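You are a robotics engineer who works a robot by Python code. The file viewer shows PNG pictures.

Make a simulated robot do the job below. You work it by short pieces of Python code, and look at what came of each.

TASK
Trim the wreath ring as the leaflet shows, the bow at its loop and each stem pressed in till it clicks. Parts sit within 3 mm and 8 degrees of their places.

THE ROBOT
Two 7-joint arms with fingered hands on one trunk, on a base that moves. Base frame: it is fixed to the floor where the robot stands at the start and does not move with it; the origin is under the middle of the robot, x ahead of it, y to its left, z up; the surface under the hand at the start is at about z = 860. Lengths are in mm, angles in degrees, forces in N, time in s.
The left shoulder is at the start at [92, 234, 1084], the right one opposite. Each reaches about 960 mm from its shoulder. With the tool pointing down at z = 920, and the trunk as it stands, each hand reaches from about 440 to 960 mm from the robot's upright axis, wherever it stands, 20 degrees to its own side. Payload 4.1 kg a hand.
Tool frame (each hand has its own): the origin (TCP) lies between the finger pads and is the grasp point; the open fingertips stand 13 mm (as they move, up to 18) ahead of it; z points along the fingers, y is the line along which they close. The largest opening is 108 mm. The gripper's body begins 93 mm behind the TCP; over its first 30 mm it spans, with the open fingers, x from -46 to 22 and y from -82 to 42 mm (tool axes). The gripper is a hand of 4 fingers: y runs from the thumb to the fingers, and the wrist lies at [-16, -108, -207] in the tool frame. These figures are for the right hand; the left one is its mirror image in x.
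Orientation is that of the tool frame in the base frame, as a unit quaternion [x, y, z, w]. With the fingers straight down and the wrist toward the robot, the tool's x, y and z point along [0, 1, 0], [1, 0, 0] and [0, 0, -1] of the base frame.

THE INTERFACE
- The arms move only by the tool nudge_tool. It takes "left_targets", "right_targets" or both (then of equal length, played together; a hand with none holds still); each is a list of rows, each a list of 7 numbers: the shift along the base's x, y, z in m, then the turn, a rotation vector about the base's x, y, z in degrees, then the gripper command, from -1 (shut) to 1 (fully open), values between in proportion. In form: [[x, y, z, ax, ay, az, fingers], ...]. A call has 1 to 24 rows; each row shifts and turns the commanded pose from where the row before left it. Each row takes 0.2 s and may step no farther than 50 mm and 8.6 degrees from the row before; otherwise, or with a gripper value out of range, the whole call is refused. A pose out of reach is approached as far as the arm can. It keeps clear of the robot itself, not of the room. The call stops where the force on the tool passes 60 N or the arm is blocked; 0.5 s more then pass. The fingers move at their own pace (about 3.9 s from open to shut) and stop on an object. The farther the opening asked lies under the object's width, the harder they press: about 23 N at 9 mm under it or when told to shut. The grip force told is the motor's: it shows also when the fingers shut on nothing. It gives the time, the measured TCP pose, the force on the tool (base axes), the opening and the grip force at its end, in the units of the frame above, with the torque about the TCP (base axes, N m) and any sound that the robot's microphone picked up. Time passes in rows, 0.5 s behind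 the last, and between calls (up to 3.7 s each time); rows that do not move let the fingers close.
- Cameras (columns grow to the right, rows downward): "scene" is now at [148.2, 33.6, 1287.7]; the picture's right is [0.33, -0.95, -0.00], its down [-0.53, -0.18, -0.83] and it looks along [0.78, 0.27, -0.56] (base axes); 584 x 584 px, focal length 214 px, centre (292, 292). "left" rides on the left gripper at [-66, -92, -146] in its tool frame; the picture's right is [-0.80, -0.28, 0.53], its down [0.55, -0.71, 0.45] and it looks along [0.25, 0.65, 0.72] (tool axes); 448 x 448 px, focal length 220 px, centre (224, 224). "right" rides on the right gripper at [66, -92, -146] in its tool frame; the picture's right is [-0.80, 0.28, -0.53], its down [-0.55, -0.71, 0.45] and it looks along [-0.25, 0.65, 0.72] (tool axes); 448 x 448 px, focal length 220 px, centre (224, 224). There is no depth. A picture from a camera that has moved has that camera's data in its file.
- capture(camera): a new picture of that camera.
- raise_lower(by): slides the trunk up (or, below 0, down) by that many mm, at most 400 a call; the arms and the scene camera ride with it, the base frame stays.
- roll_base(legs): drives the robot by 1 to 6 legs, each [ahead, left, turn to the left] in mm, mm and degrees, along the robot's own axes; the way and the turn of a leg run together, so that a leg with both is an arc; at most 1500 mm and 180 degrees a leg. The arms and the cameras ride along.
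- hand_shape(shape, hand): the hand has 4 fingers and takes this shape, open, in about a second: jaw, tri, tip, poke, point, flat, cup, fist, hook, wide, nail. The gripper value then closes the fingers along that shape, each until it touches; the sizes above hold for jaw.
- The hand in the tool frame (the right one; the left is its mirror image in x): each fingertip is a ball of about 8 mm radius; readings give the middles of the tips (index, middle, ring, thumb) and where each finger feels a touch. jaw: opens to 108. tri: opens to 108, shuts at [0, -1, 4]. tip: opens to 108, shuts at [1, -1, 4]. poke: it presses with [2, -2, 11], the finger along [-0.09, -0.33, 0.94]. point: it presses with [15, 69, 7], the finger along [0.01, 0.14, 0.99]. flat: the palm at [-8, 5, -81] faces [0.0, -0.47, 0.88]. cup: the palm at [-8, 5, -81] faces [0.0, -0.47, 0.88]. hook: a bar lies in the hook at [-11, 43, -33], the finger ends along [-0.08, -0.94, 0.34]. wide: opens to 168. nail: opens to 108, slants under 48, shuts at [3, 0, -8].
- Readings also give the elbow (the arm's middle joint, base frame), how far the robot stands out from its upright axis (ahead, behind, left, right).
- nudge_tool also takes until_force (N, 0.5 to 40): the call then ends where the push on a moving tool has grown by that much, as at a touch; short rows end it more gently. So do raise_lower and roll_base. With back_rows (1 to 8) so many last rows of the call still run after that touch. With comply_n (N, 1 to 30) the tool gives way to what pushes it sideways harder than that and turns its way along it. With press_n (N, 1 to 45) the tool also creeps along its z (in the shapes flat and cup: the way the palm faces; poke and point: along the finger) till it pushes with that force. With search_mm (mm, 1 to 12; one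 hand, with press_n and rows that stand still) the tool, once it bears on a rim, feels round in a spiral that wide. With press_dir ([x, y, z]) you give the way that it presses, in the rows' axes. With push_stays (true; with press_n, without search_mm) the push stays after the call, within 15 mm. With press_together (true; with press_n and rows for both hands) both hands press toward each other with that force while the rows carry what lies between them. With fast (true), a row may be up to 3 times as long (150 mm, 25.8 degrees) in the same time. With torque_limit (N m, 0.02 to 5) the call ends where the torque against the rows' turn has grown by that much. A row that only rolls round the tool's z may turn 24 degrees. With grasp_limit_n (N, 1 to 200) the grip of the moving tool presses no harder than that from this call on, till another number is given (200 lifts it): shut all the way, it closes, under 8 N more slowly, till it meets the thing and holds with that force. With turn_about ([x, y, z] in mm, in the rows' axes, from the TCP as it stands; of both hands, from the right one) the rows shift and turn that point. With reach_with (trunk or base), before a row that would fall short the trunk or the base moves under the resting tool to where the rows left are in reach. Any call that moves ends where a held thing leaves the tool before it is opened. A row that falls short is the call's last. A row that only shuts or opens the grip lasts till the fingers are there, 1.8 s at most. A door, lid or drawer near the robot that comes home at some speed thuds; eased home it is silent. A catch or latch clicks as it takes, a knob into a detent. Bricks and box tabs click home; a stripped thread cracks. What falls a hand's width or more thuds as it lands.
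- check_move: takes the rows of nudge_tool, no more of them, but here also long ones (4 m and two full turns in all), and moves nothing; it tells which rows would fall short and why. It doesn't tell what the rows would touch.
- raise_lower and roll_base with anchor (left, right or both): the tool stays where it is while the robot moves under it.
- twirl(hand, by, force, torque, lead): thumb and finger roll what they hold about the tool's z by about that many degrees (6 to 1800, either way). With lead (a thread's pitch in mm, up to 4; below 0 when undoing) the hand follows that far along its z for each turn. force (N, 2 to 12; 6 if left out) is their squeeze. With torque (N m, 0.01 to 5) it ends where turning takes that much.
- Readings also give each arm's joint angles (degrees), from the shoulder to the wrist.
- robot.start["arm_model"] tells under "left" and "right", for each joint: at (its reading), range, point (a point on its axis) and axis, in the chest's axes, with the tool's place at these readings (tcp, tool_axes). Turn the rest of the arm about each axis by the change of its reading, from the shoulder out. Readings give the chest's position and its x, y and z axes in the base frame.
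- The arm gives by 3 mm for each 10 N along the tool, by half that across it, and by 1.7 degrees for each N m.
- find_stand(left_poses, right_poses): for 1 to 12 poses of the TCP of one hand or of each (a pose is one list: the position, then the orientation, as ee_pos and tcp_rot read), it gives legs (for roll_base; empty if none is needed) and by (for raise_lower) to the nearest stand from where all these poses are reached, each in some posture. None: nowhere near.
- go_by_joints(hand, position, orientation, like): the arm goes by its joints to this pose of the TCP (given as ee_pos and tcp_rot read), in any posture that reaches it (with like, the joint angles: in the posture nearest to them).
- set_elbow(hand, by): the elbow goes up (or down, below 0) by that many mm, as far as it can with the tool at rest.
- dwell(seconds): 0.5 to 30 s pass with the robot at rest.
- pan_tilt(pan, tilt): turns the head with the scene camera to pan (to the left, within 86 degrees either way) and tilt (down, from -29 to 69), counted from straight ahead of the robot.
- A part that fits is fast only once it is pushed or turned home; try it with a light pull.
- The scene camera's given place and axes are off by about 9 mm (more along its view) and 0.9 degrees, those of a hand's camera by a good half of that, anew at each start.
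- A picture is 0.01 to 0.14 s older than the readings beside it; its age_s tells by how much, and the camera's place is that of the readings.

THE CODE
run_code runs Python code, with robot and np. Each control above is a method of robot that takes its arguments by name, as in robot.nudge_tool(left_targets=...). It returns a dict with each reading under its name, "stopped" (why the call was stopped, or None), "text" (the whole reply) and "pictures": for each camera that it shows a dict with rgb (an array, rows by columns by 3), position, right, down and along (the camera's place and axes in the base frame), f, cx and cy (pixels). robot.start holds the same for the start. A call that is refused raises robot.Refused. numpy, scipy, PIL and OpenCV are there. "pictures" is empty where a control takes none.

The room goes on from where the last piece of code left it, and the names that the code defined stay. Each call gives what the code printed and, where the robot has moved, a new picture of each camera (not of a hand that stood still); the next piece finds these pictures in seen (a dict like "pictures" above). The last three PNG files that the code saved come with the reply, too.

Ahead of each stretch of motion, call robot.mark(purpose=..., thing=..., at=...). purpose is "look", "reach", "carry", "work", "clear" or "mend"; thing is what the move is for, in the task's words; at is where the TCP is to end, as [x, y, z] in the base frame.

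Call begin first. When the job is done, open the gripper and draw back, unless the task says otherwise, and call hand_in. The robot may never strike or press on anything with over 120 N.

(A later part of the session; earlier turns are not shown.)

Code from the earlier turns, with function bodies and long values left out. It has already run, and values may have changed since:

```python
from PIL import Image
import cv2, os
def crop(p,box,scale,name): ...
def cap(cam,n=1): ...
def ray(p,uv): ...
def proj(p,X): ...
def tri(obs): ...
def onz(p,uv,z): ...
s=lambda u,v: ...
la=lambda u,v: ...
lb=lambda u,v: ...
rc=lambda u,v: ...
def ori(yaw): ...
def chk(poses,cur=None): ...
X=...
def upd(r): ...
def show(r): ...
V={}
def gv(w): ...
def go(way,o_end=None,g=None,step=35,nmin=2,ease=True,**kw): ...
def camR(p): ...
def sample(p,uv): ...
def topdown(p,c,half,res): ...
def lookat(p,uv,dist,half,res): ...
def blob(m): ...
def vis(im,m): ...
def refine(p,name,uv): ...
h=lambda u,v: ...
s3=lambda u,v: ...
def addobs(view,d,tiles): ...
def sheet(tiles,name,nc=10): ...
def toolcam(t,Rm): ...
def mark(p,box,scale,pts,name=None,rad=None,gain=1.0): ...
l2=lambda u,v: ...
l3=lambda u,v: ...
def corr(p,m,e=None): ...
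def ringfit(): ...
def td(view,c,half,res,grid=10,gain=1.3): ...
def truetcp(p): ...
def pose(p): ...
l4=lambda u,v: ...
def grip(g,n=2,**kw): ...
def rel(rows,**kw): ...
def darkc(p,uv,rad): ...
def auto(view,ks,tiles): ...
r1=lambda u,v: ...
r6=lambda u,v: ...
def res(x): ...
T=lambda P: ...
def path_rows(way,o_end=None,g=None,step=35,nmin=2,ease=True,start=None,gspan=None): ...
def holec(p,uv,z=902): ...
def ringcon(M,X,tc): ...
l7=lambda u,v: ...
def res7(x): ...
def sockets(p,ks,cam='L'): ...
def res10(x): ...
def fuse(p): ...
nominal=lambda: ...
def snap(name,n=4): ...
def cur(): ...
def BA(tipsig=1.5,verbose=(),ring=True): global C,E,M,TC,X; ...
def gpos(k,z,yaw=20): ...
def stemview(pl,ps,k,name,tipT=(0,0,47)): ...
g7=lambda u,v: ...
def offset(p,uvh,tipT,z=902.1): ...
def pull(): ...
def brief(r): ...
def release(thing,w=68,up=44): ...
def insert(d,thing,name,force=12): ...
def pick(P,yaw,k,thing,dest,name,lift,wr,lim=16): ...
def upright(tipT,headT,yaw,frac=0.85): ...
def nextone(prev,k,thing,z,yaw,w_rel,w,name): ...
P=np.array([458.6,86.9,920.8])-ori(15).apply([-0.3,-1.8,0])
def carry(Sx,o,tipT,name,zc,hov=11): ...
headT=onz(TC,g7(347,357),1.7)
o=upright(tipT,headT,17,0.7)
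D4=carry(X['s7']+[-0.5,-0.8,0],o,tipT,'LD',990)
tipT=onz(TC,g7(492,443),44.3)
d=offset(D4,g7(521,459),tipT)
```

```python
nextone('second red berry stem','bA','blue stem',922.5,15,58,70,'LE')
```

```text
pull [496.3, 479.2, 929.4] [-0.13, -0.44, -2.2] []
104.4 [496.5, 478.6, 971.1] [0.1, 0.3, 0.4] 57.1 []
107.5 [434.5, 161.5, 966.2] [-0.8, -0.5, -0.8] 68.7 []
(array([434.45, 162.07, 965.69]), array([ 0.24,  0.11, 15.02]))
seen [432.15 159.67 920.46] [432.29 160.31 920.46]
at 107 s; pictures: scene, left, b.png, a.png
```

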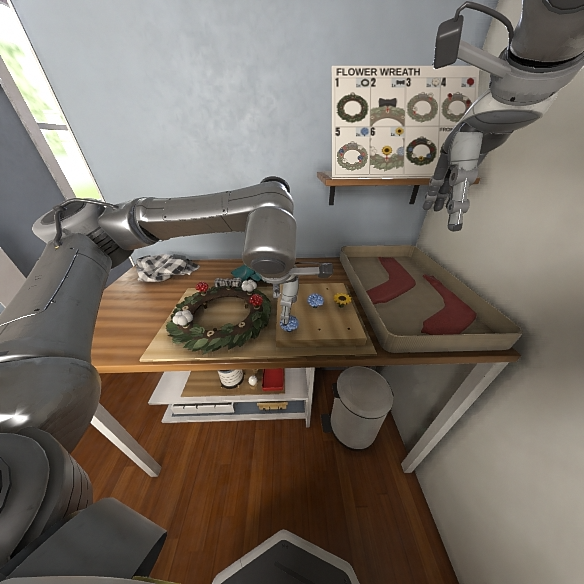

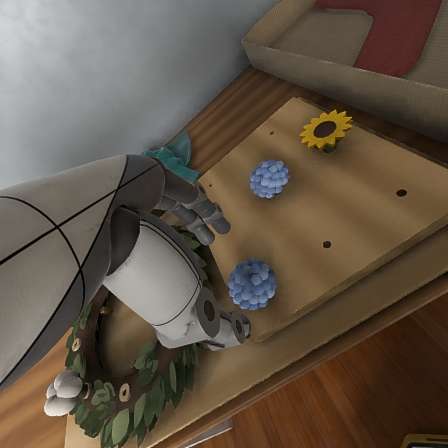

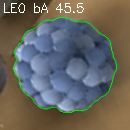

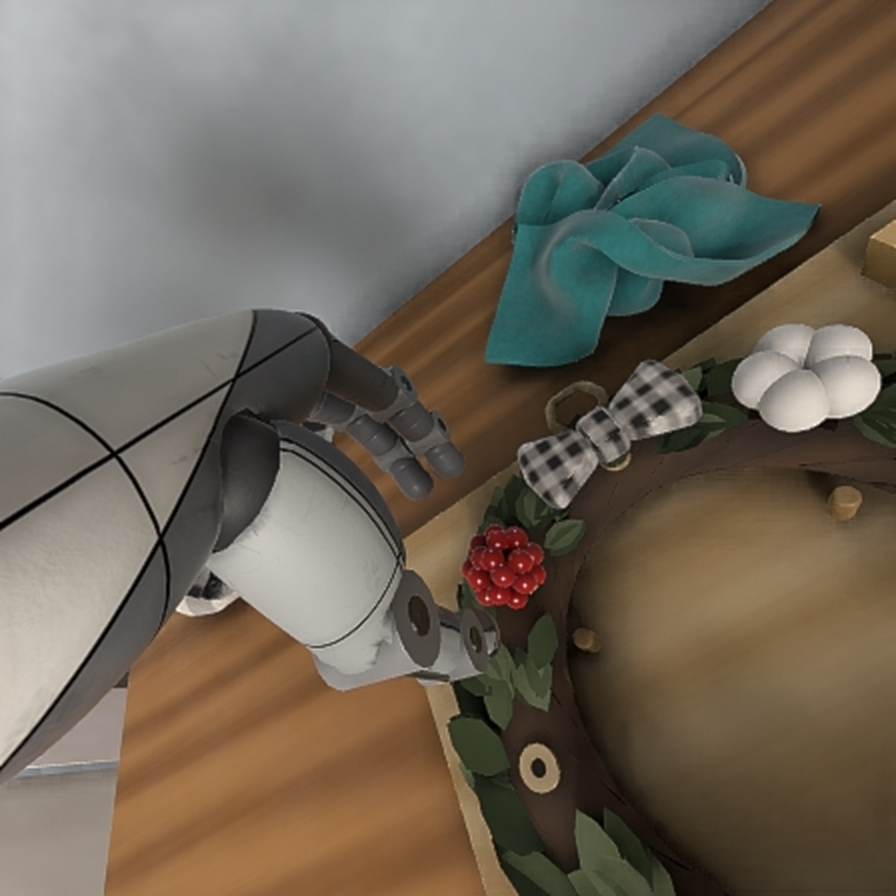

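```python
P=np.array([432.2,159.9,922.3])-ori(15).apply([0.2,-1.3,0])
pick(P,15,'bA','blue stem','s3','LE',(5,9,12,14,12),(34,50))
```

```text
108.7 [432.9, 162.3, 921.9] [0.1, 0.0, 0.3] 68.7 []
(array([432.66, 161.69, 921.73]), array([-0.2 , -0.38, 15.02])) [433.51 160.04 922.3 ]
110.8 [432.8, 162.2, 922.1] [0.7, -1.0, 0.3] 38.7 ['left_touch: [[-9.6, 22.4, 4.6], [7.4, 20.8, 3.3], -, [0.6, -23.6, 3.2]]']
(array([432.61, 161.54, 921.95]), array([-0.21, -0.41, 15.02]))
112.3 [434.1, 161.4, 973.7] [-0.7, 0.1, -0.3] 38.7 ['left_touch: [[-8.6, 21.9, 4.1], [7.2, 20.9, 3.9], -, [0.9, -23.1, 2.6]]']
(array([432.92, 161.67, 973.59]), array([-0.2 , -0.39, 14.98]))
at 112 s; pictures: scene, left, a.png, b.png
```

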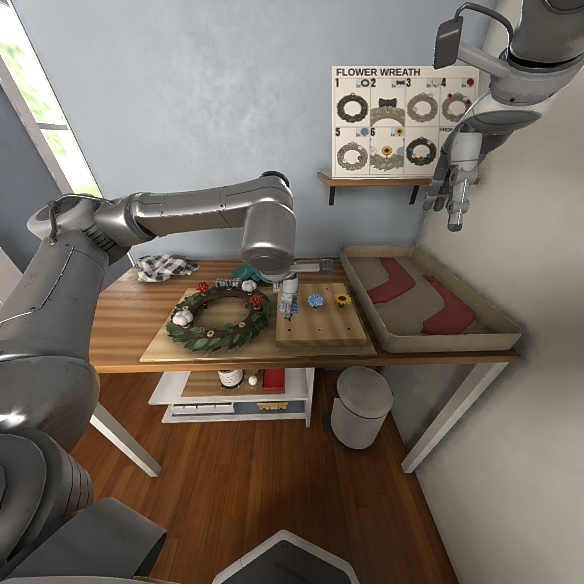

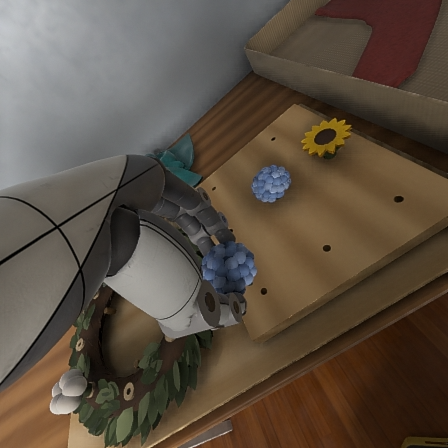

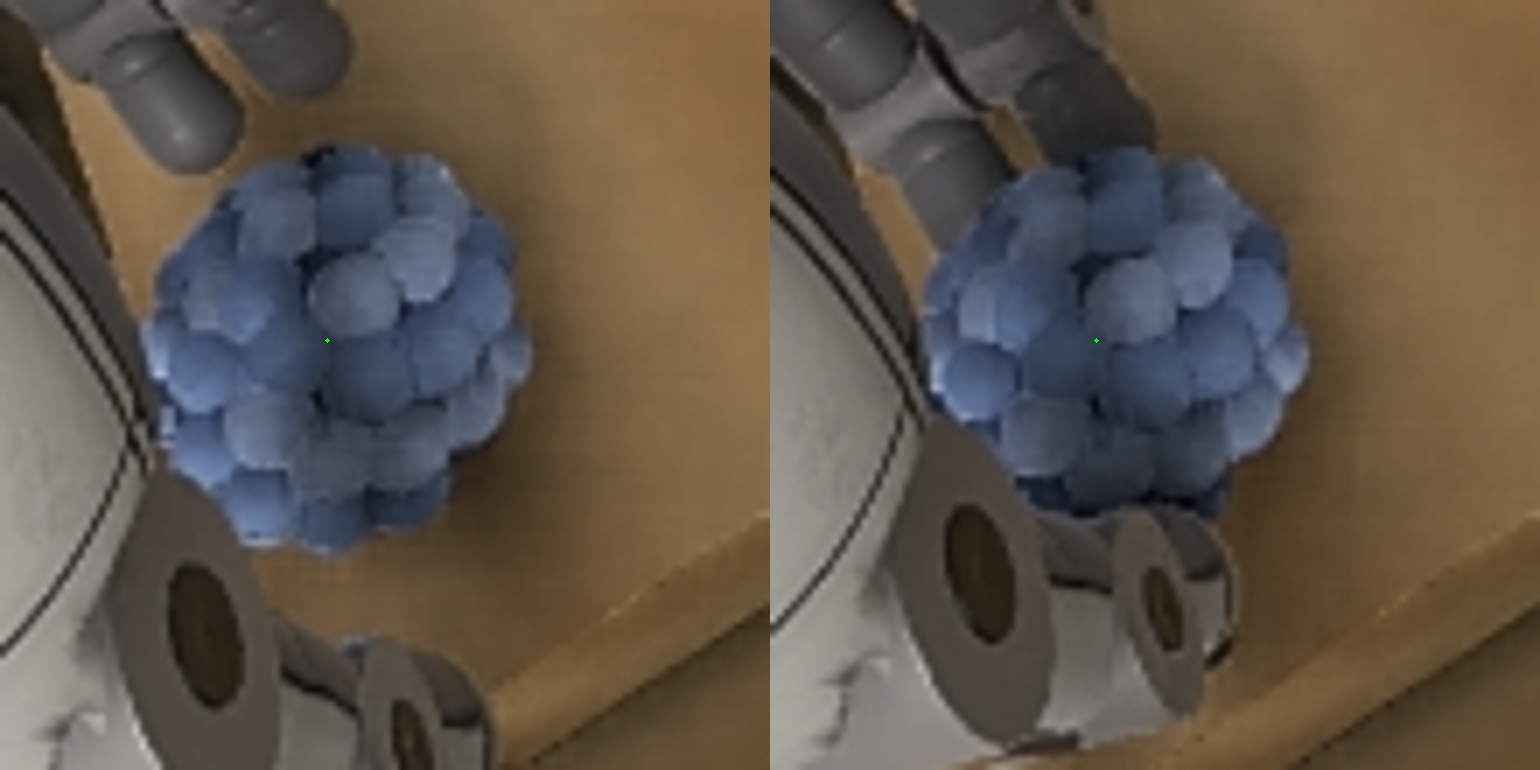

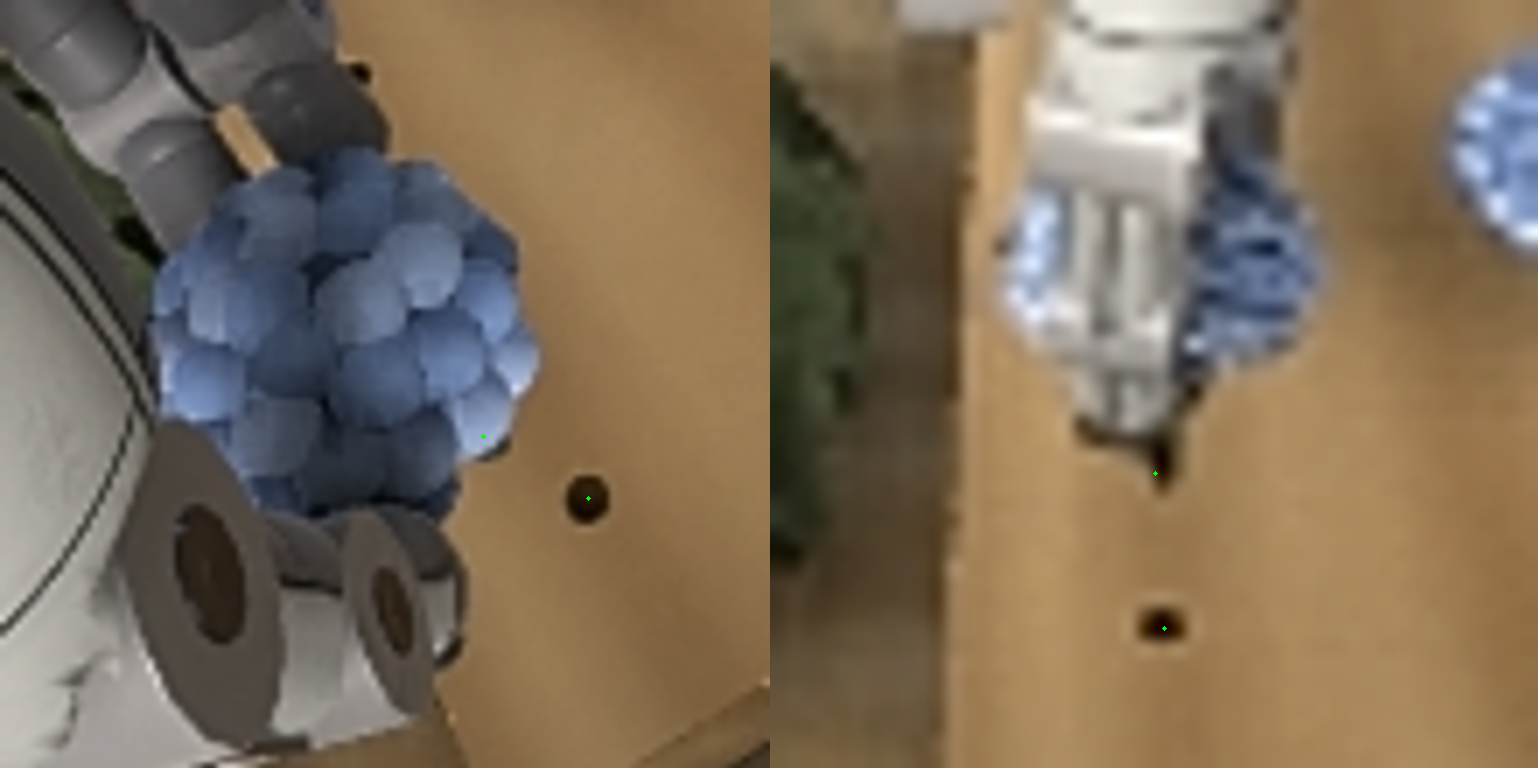

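```python
tipT=onz(TC,g7(493,440),44.8);headT=onz(TC,g7(340,349),1.6);print(tipT,headT)
o=upright(tipT,headT,17,0.7)
print(sockets(V['LE3'],['s3','s6']),sockets(V['LE0'],['s3','s6']),sockets(V['LEr'],['s6']))
E4=carry(X['s3']+[-1.8,0,0],o,tipT,'LE',974)
```

```text
[-1.09 -1.13 44.8 ] [-2.32 -2.5   1.6 ]
tilt [-2.09  1.26  0.  ]
{'s3': array([1.87, 1.21]), 's6': array([ 0.73, -1.04])} {'s3': array([-4.17,  4.1 ]), 's6': array([ 0.88, -0.6 ])} {'s6': array([ 0.74, -0.23])}
114.1 [405.6, 288.3, 957.7] [-0.3, 0.5, -0.2] 38.7 ['left_touch: [[-9.4, 22.0, 3.4], [9.2, 20.4, 4.0], -, [0.9, -23.0, 3.5]]']
(array([405.82, 287.48, 957.42]), array([-1.05,  1.3 , 17.06])) [406.9  287.61 957.84]
at 114 s; pictures: scene, left, a.png
```

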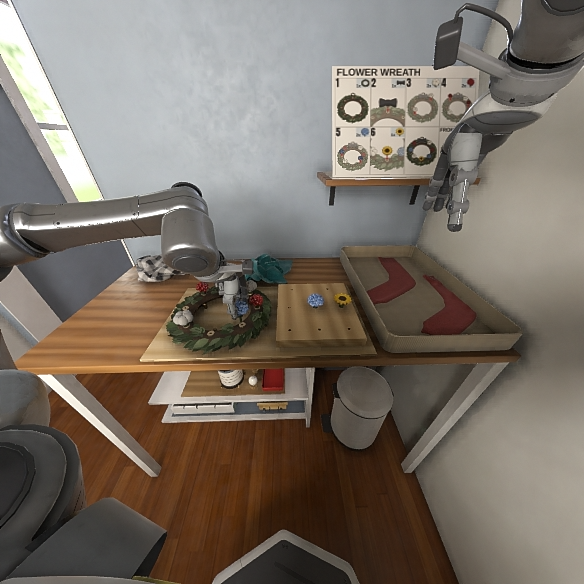

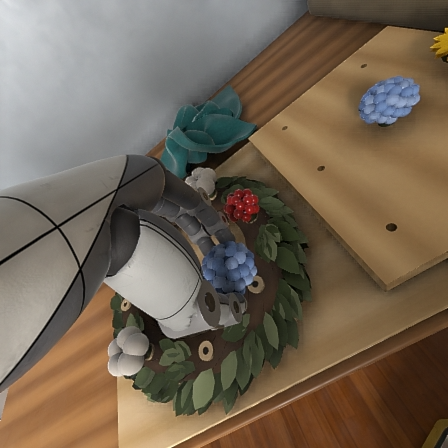

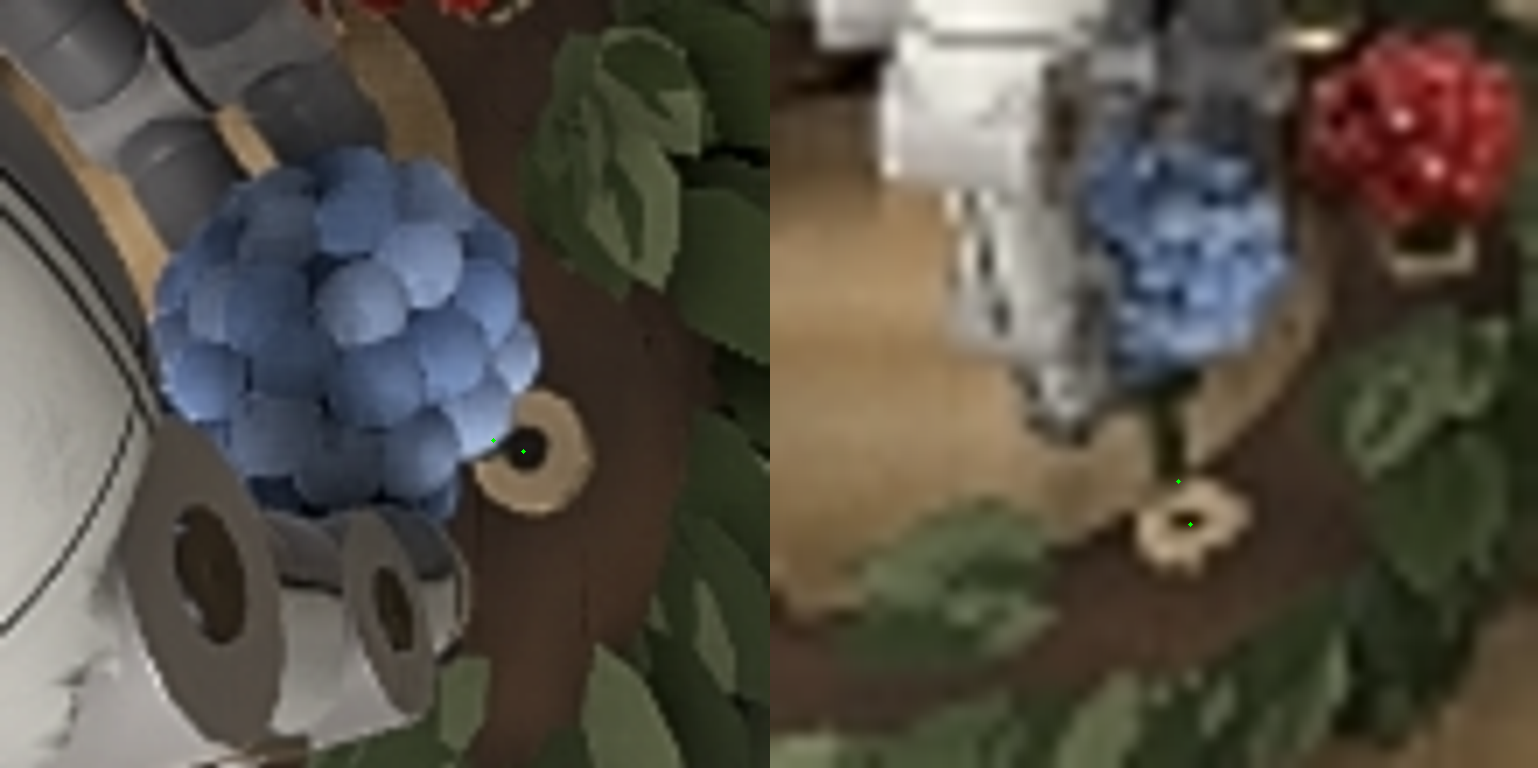

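```python
d=offset(E4,g7(526,448),tipT);print(d)
r=insert(d,'blue stem','LE5')
```

```text
[  1.41  -0.41 -10.59]
115.0 [405.7, 287.1, 949.3] [0.3, -0.6, -0.2] 38.7 ['left_touch: [[-8.7, 22.0, 4.3], [7.7, 20.9, 4.5], -, [1.2, -22.6, 2.6]]']
118.2 [407.0, 287.3, 926.8] [0.6, 0.6, 3.0] 39.1 ['left_touch: [[-9.1, 21.0, 4.9], [7.1, 19.5, 3.6], -, [0.9, -23.3, 3.2]]', 'the left tool went since the first touch: [0.4, 0.3, -1.1]', 'heard: snap', 'stopped in row 3 (left hand): it sank and bears again, or is held from two sides; the commanded pose is now the measured one']
(array([405.87, 287.91, 949.17]), array([-1.03,  1.32, 17.11])) (array([406.75, 287.61, 927.  ]), array([-1.03,  1.12, 17.34]))
at 118 s; pictures: scene, left, a.png
```

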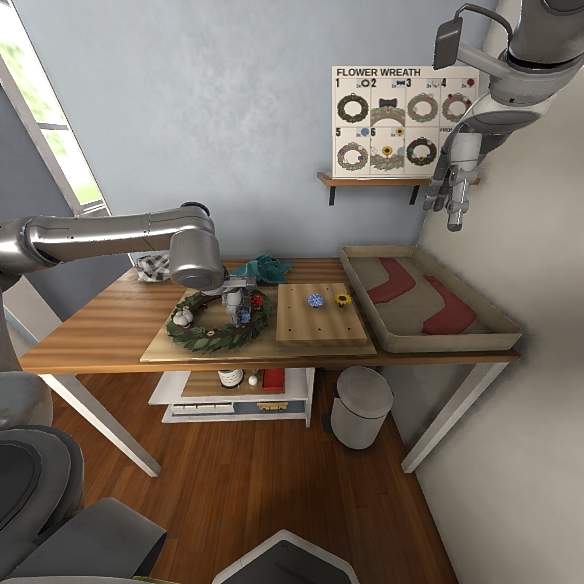

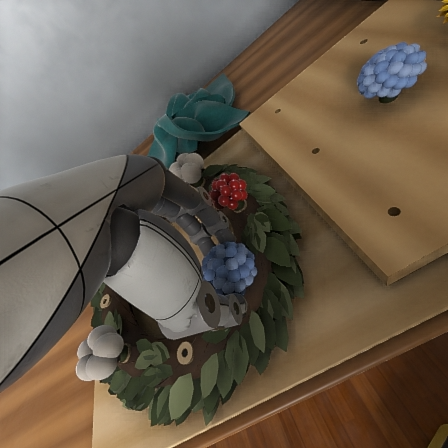

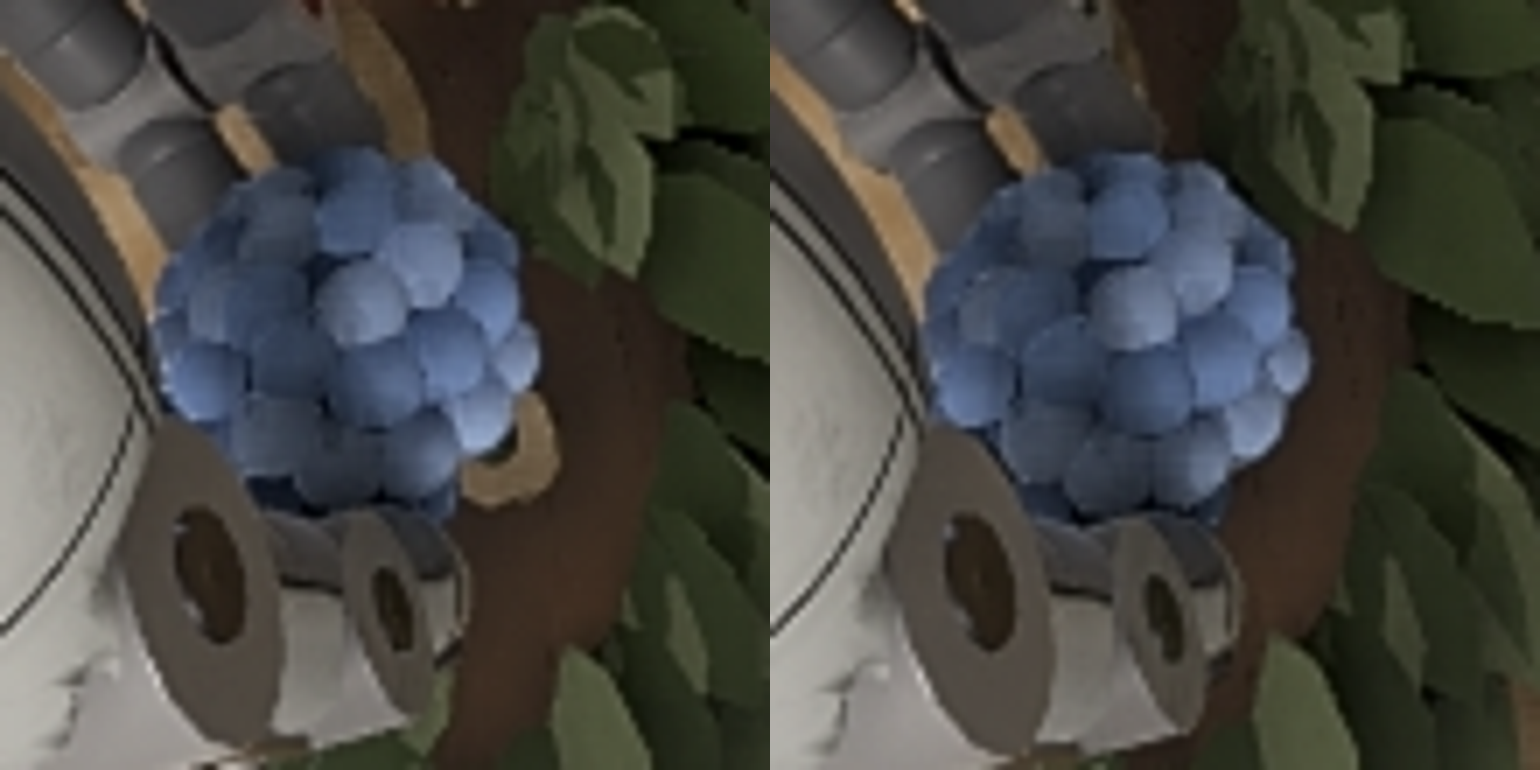

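```python
nextone('blue stem','bB','second blue stem',922.5,15,64,70,'LF')
```

```text
pull [406.5, 287.1, 928.3] [-0.14, 0.55, -2.02] []
122.3 [407.0, 287.5, 971.3] [0.9, 0.7, 0.0] 63.3 []
124.2 [546.5, 121.9, 963.2] [0.6, 0.4, 0.1] 68.5 []
(array([546.75, 122.29, 963.05]), array([-0.03,  0.29, 14.97]))
seen [548.13 120.38 920.28] [548.85 121.17 920.28]
at 124 s; pictures: scene, left, b.png, a.png
```

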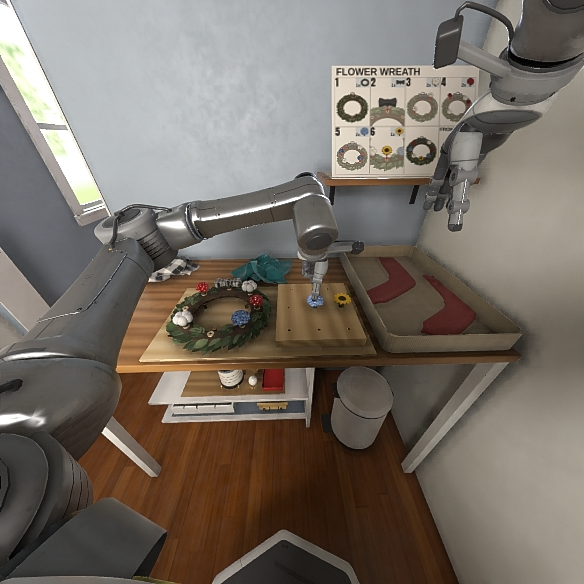

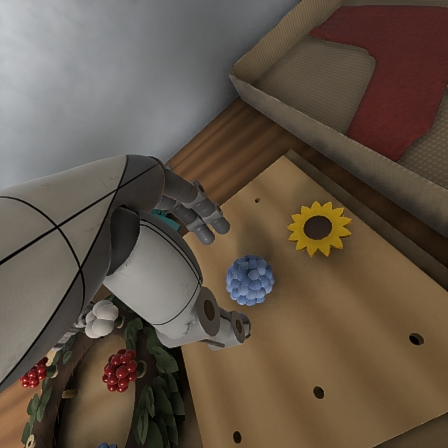

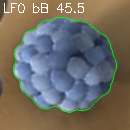

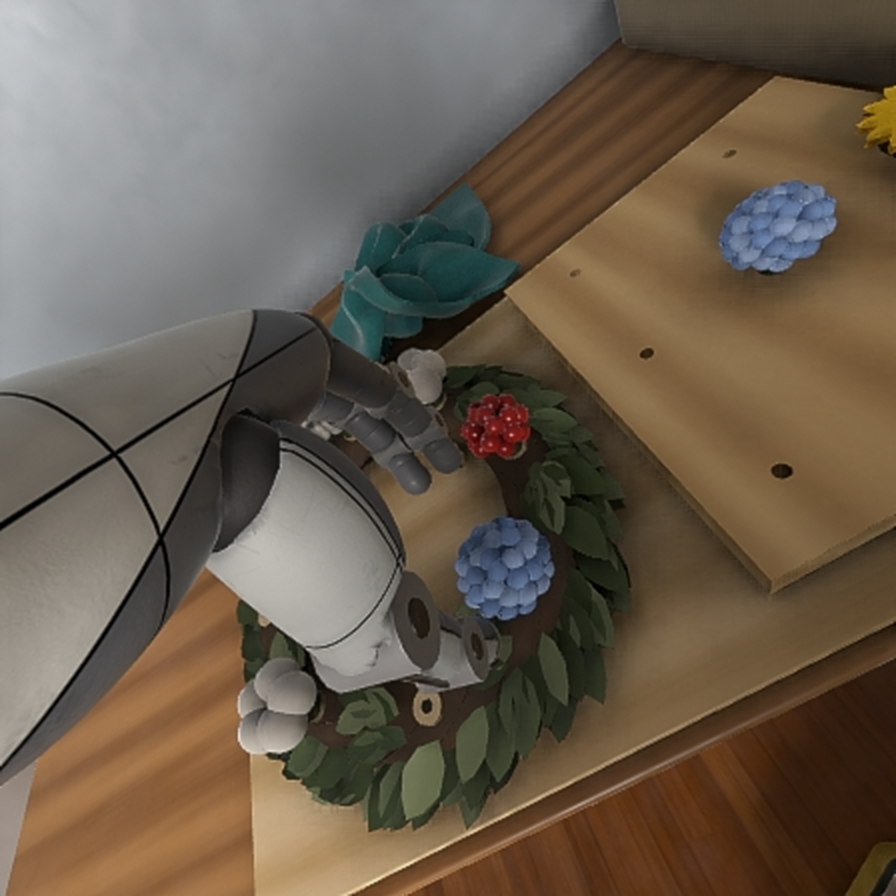

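```python
P=np.array([548.4,120.7,921.5])-ori(15).apply([0,-1.5,0])
pick(P,15,'bB','second blue stem','s6','LF',(5,9,14,18,18,15),(34,50))
```

```text
125.5 [550.4, 121.3, 923.6] [-0.9, -0.2, 0.9] 68.5 []
(array([550.78, 121.44, 923.69]), array([ 0.25, -0.28, 14.97])) [549.85 121.09 921.5 ]
127.6 [550.3, 121.3, 923.7] [1.1, -0.2, -0.5] 39.0 ['left_touch: [[-7.6, 21.0, 3.6], [7.0, 20.7, 3.9], -, [2.2, -22.6, 2.5]]']
(array([550.69, 121.48, 923.79]), array([ 0.25, -0.28, 14.97]))
129.3 [550.3, 120.5, 1004.1] [0.4, 0.2, -0.2] 38.3 ['left_touch: [[-8.1, 21.1, 4.7], [8.1, 21.1, 4.0], -, [1.5, -23.8, 3.0]]']
(array([ 550.37,  121.11, 1003.98]), array([ 0.17, -0.33, 14.96]))
at 129 s; pictures: scene, left, a.png, b.png
```

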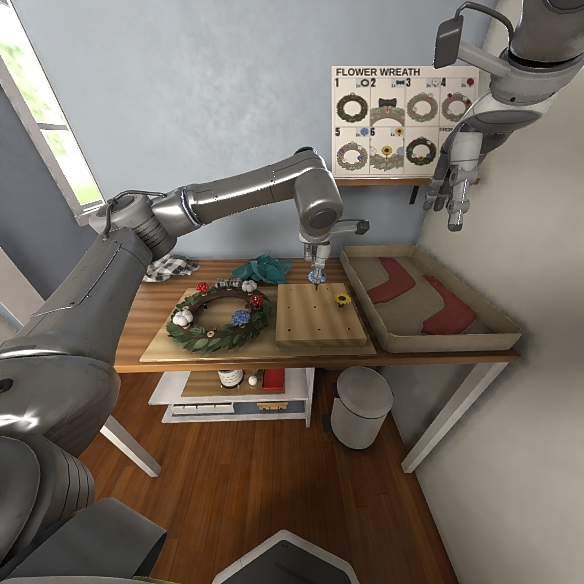

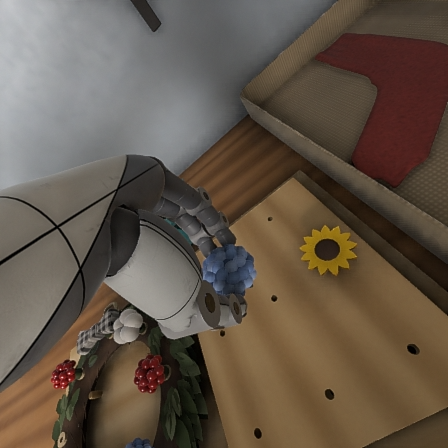

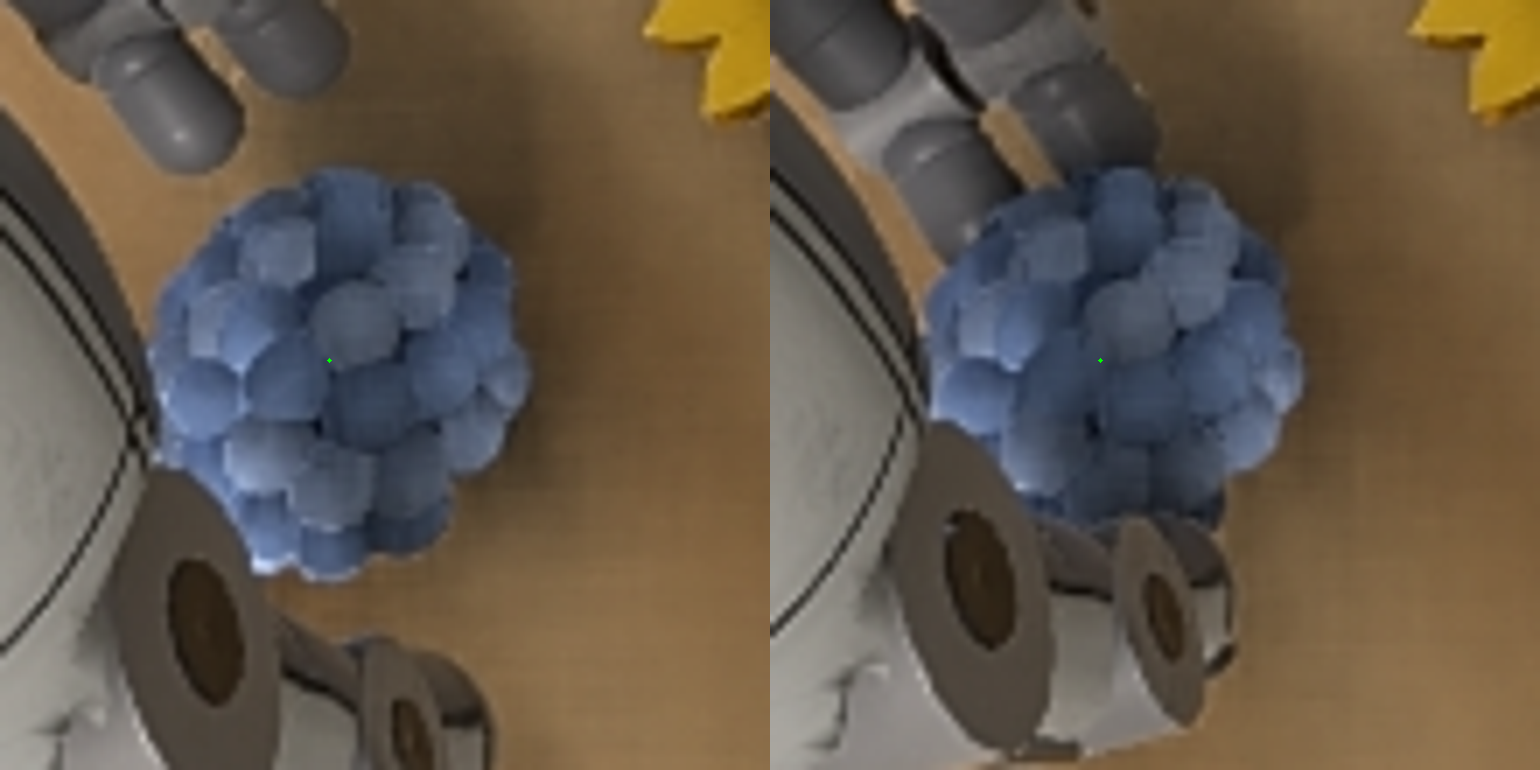

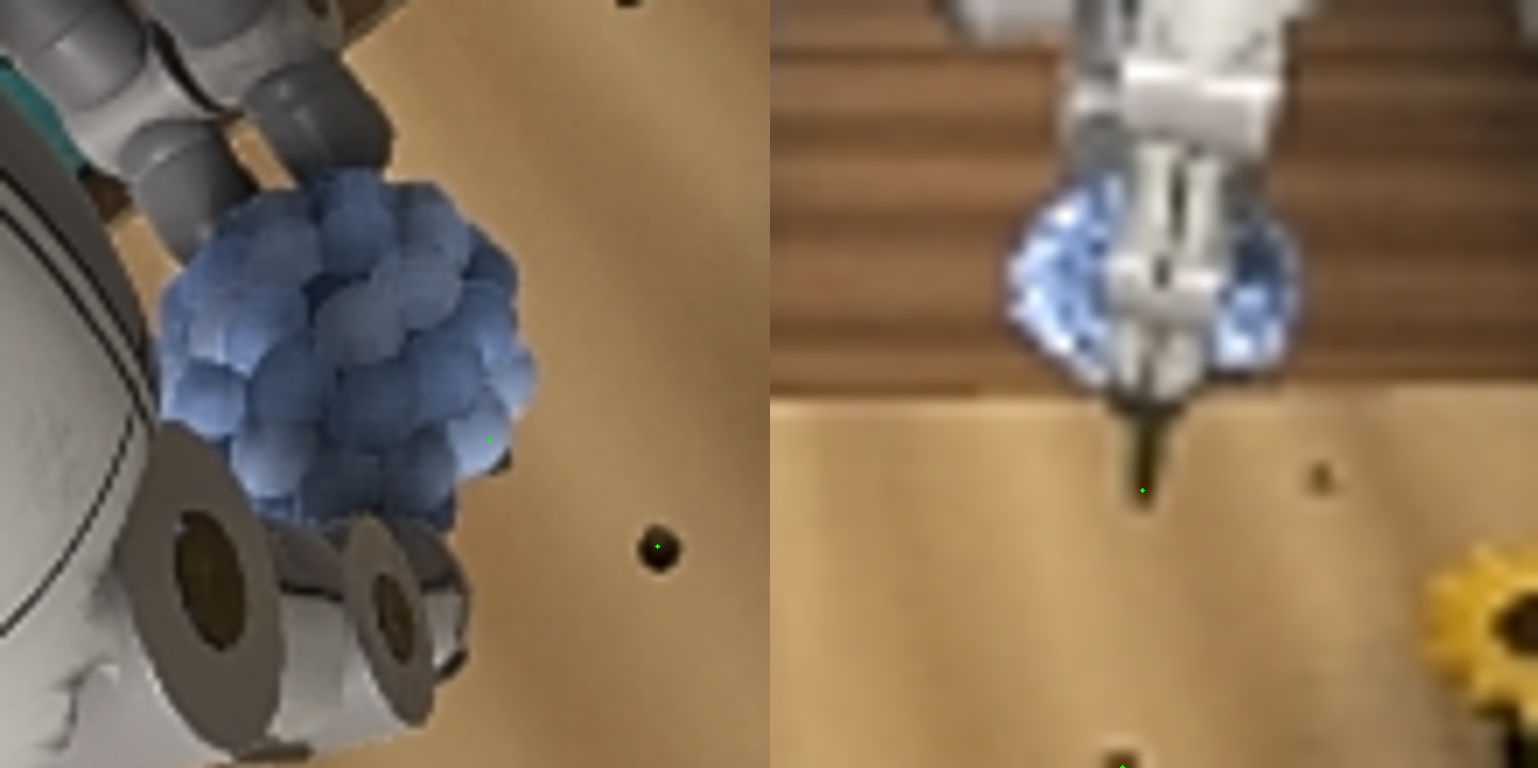

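```python
tipT=onz(TC,g7(495,454),46.7);headT=onz(TC,g7(339,368),3.5);print(tipT,headT)
o=upright(tipT,headT,17,0.6)
print(sockets(V['LFr'],['s4']),sockets(V['LE5b'],['s4','s6']))
F4=carry(X['s6']+[0.3,-0.3,0],o,tipT,'LF',996,12)
```

```text
[ 0.02 -2.15 46.7 ] [-0.63 -3.45  3.5 ]
tilt [-1.32  1.4   0.  ]
{'s4': array([-1.89, -0.66])} {'s4': array([-2.12,  0.55]), 's6': array([-0.83, -0.41])}
132.2 [416.4, 483.1, 959.2] [0.3, 0.2, -0.3] 37.5 ['left_touch: [[-8.6, 21.0, 4.1], [7.9, 21.0, 4.5], -, [0.1, -24.1, 3.1]]']
(array([416.61, 482.7 , 959.1 ]), array([-0.36,  0.8 , 17.12])) [415.97 479.77 960.76]
at 132 s; pictures: scene, left, a.png
```

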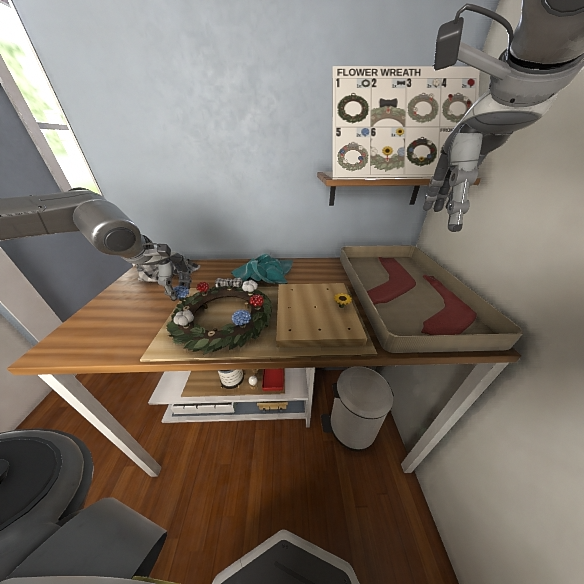

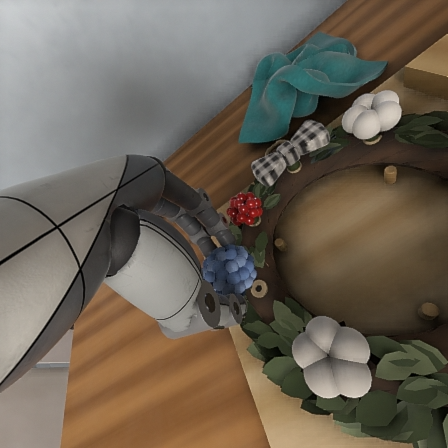

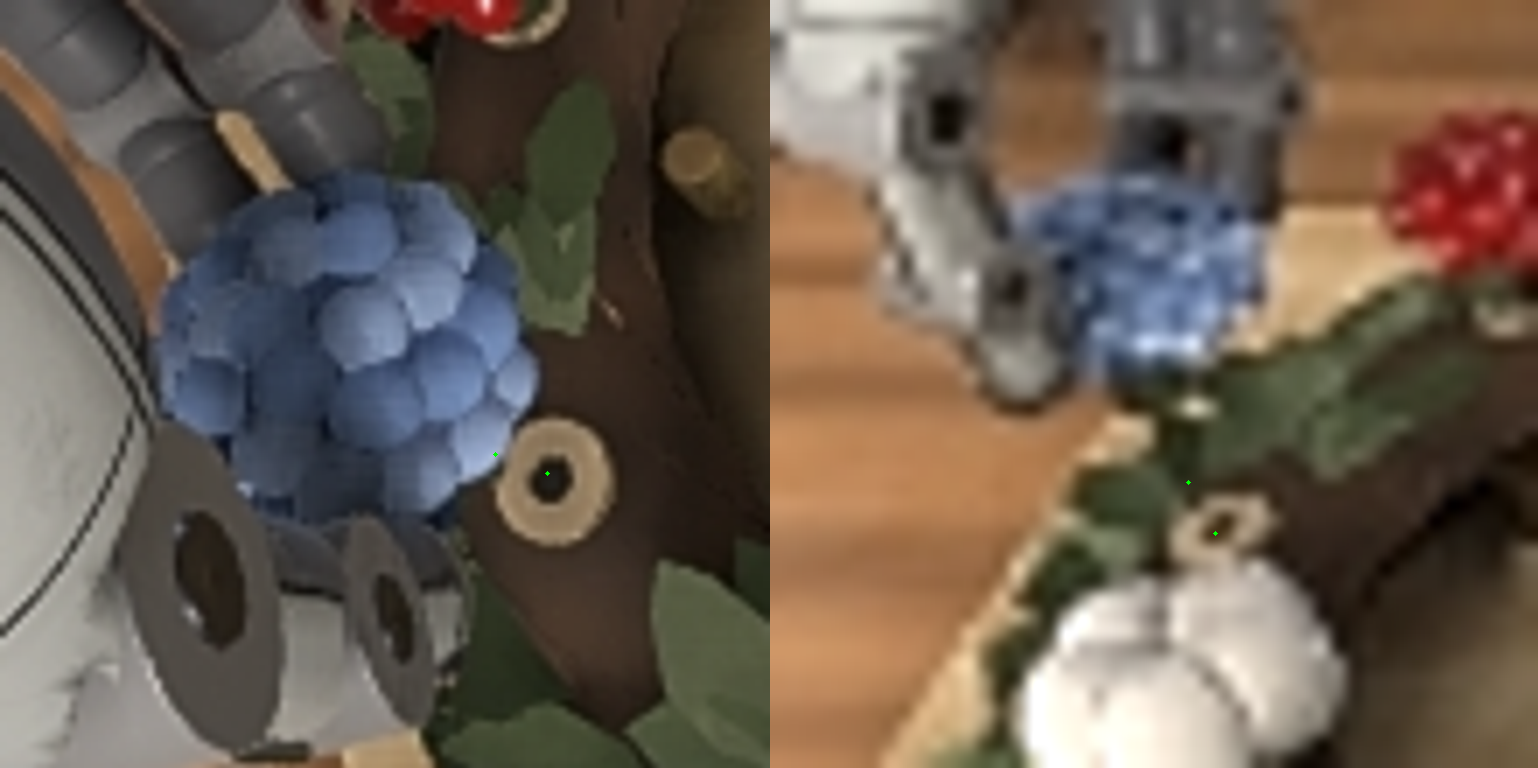

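```python
tipT=onz(TC,g7(494,457),46.7)
d=offset(F4,g7(550,480),tipT);print(d)
r=insert(d,'second blue stem','LF5')
```

```text
[ -1.41  -3.58 -10.34]
133.1 [414.6, 477.1, 950.7] [0.2, 0.2, -0.1] 37.1 ['left_touch: [[-7.9, 20.7, 4.2], [7.0, 20.9, 5.5], -, [1.8, -24.0, 3.2]]']
136.1 [416.2, 477.8, 929.8] [-0.9, 0.2, 4.6] 37.8 ['left_touch: [[-8.3, 20.2, 4.0], [6.4, 21.6, 3.7], -, [2.6, -23.7, 2.4]]', 'the left tool went since the first touch: [0.4, 0.6, -0.9]', 'heard: snap', 'stopped in row 3 (left hand): it sank and bears again, or is held from two sides; the commanded pose is now the measured one']
(array([414.26, 477.02, 951.2 ]), array([-0.45,  0.92, 17.1 ])) (array([415.3 , 478.4 , 929.23]), array([-0.76,  0.  , 17.05]))
at 136 s; pictures: scene, left, a.png
```

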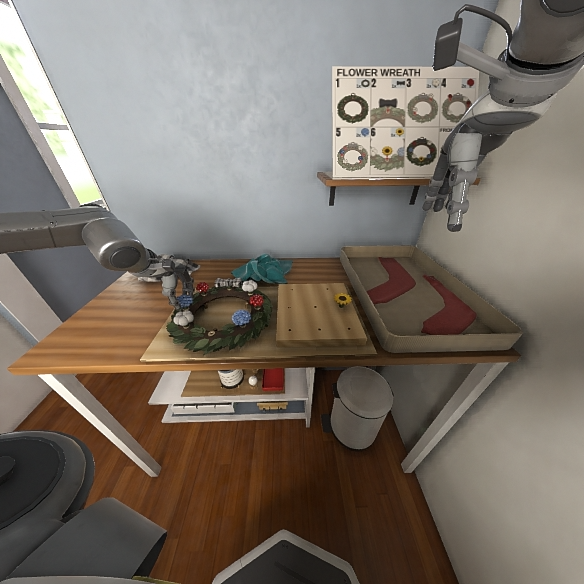

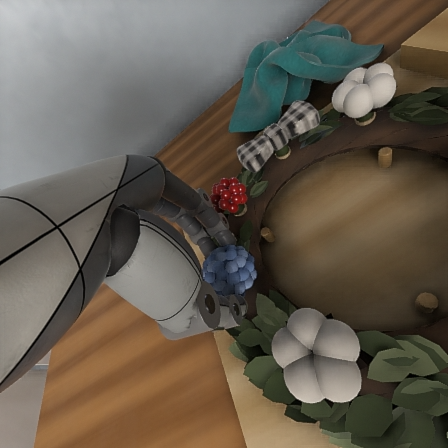

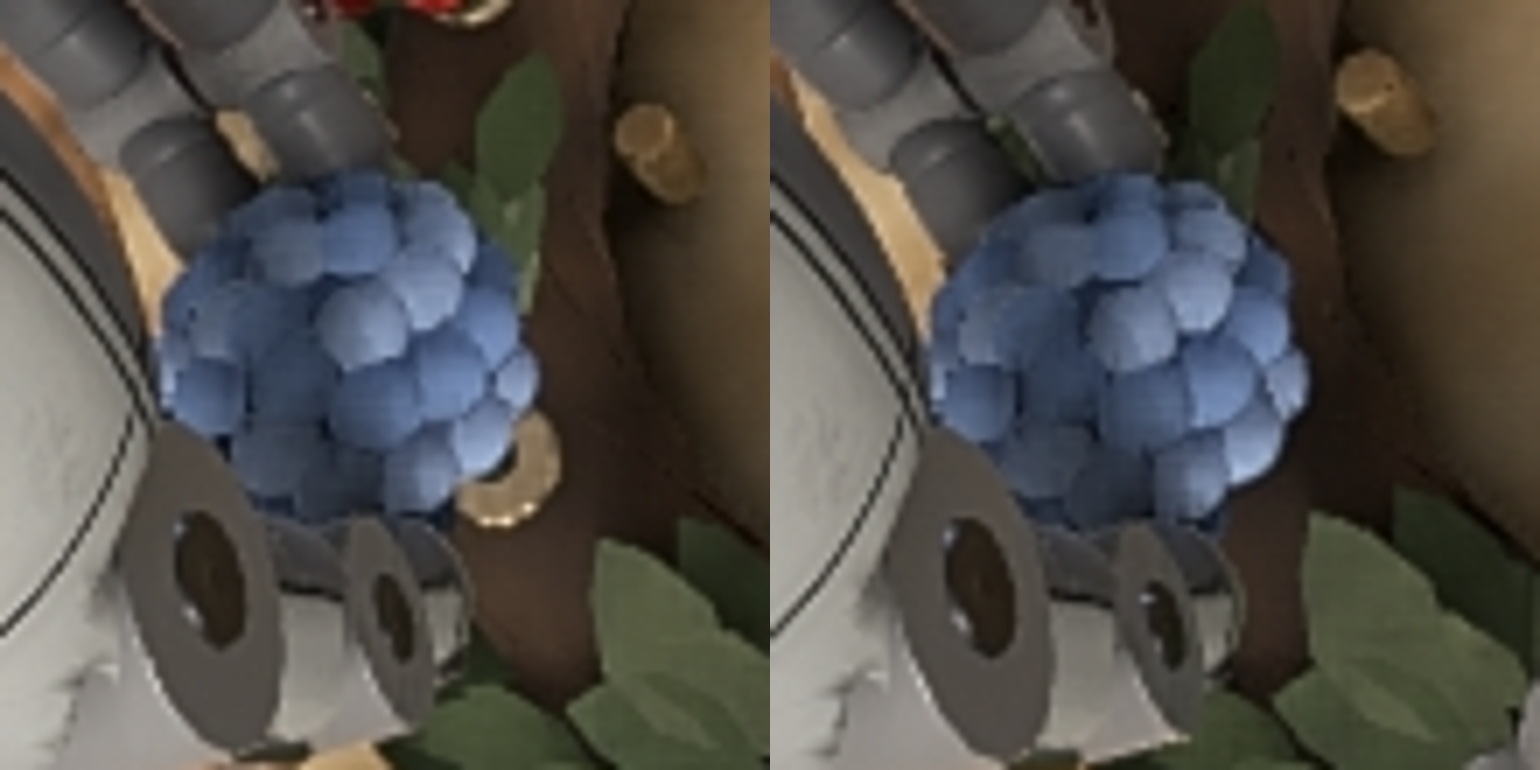

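```python
ims=[]
for v in ('LE0','LE3','LC0','LD0','LF1','LE1'):
    c=corr(V[v],M['L']);P0=np.array([*X['sun'][:2],915]);uv=proj(c,P0);dist=np.linalg.norm(P0-c['position'])
    im,W=lookat(c,uv,dist,38,0.16);im=np.clip(im*1.6,0,255).astype(np.uint8).copy()
    o_,d_=ray(c,uv);e1=(W[0,1]-W[0,0])/0.16;e2=(W[1,0]-W[0,0])/0.16
    def pp(Q):
        q=Q-o_;q=q*dist/(q@d_);return (int(round((q@e1+38)/0.16)),int(round((q@e2+38)/0.16)))
    for z,rad,col in ((896.3,7,(255,0,0)),(923,27,(0,255,255))):
        for a in np.radians(np.arange(0,360,10)): cv2.circle(im,pp(np.array([P0[0]+rad*np.cos(a),P0[1]+rad*np.sin(a),z])),1,col,-1)
    cv2.putText(im,f'{v} el {np.degrees(np.arcsin(-d_[2])):.0f}',(5,20),0,0.6,(255,255,255),1);ims.append(im)
Image.fromarray(np.vstack([np.hstack(ims[:3]),np.hstack(ims[3:])])).save('a.png')
```

```text
at 136 s; pictures: a.png
```

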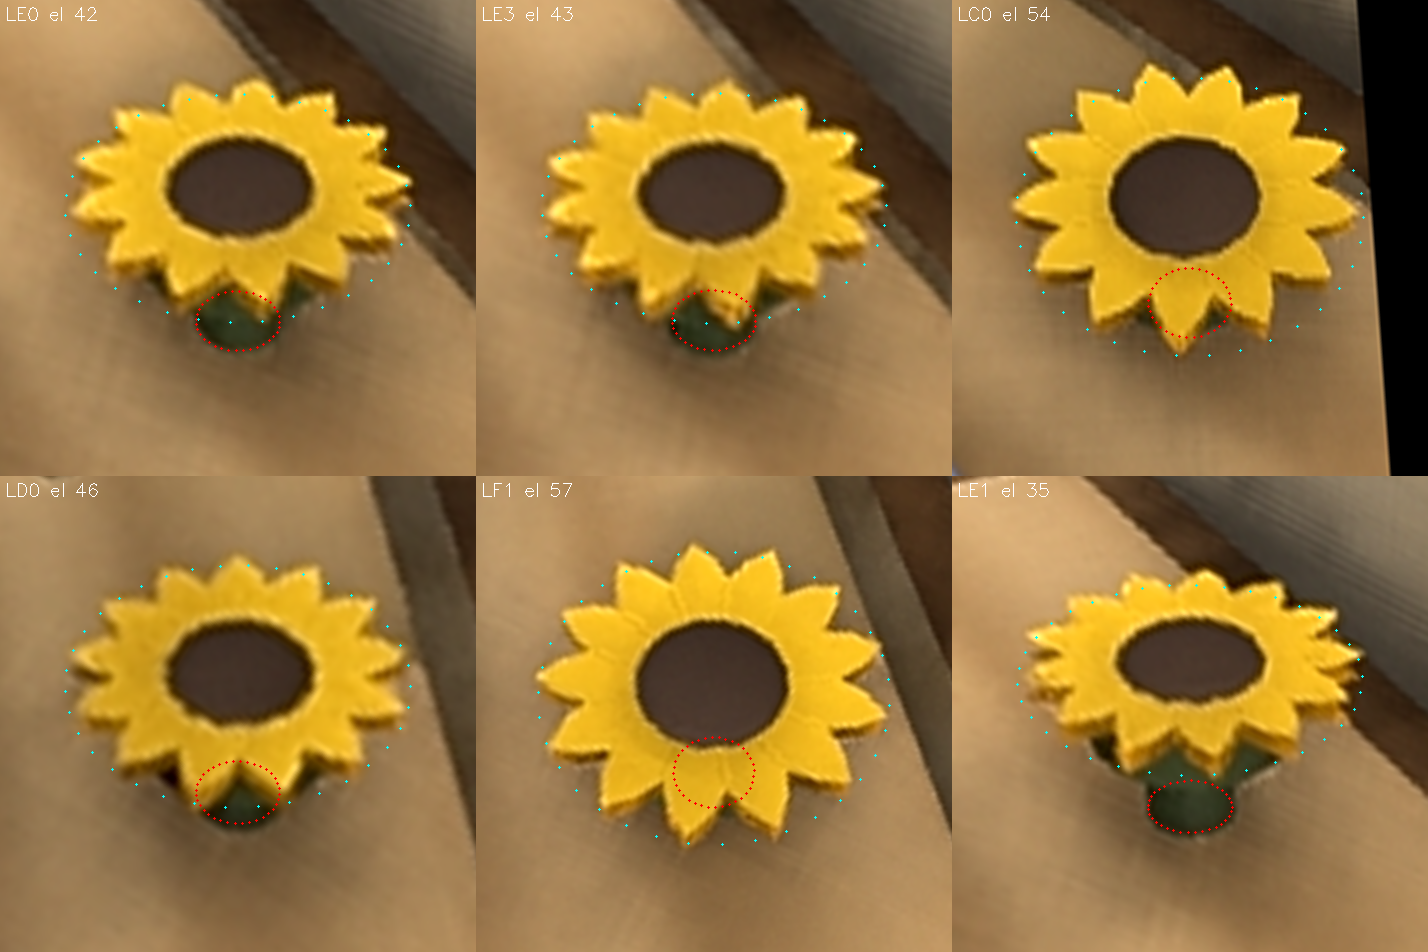

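```python
print(chk([([416,478,975],17),([577,48,966],10),([577,48,923],10),([577,48,985],10),([385,300,1002],10),([350,344,960],10),([350,344,926],10)])['text'].split('\n')[0])
nextone('second blue stem','sun','sunflower',923.5,10,62,76,'LG')
```

```text
every row is in reach
pull [416.7, 478.5, 931.3] [0.41, -0.65, -2.2] []
140.1 [415.8, 478.7, 974.5] [-0.7, -0.7, -0.1] 61.3 []
143.5 [576.0, 51.2, 965.1] [0.1, -0.1, 0.1] 76.1 []
(array([576.23,  50.52, 965.3 ]), array([ 0.25,  0.07, 10.  ]))
seen [576.68  48.01 925.72] [576.6   48.29 925.72]
at 144 s; pictures: scene, left, b.png, a.png
```

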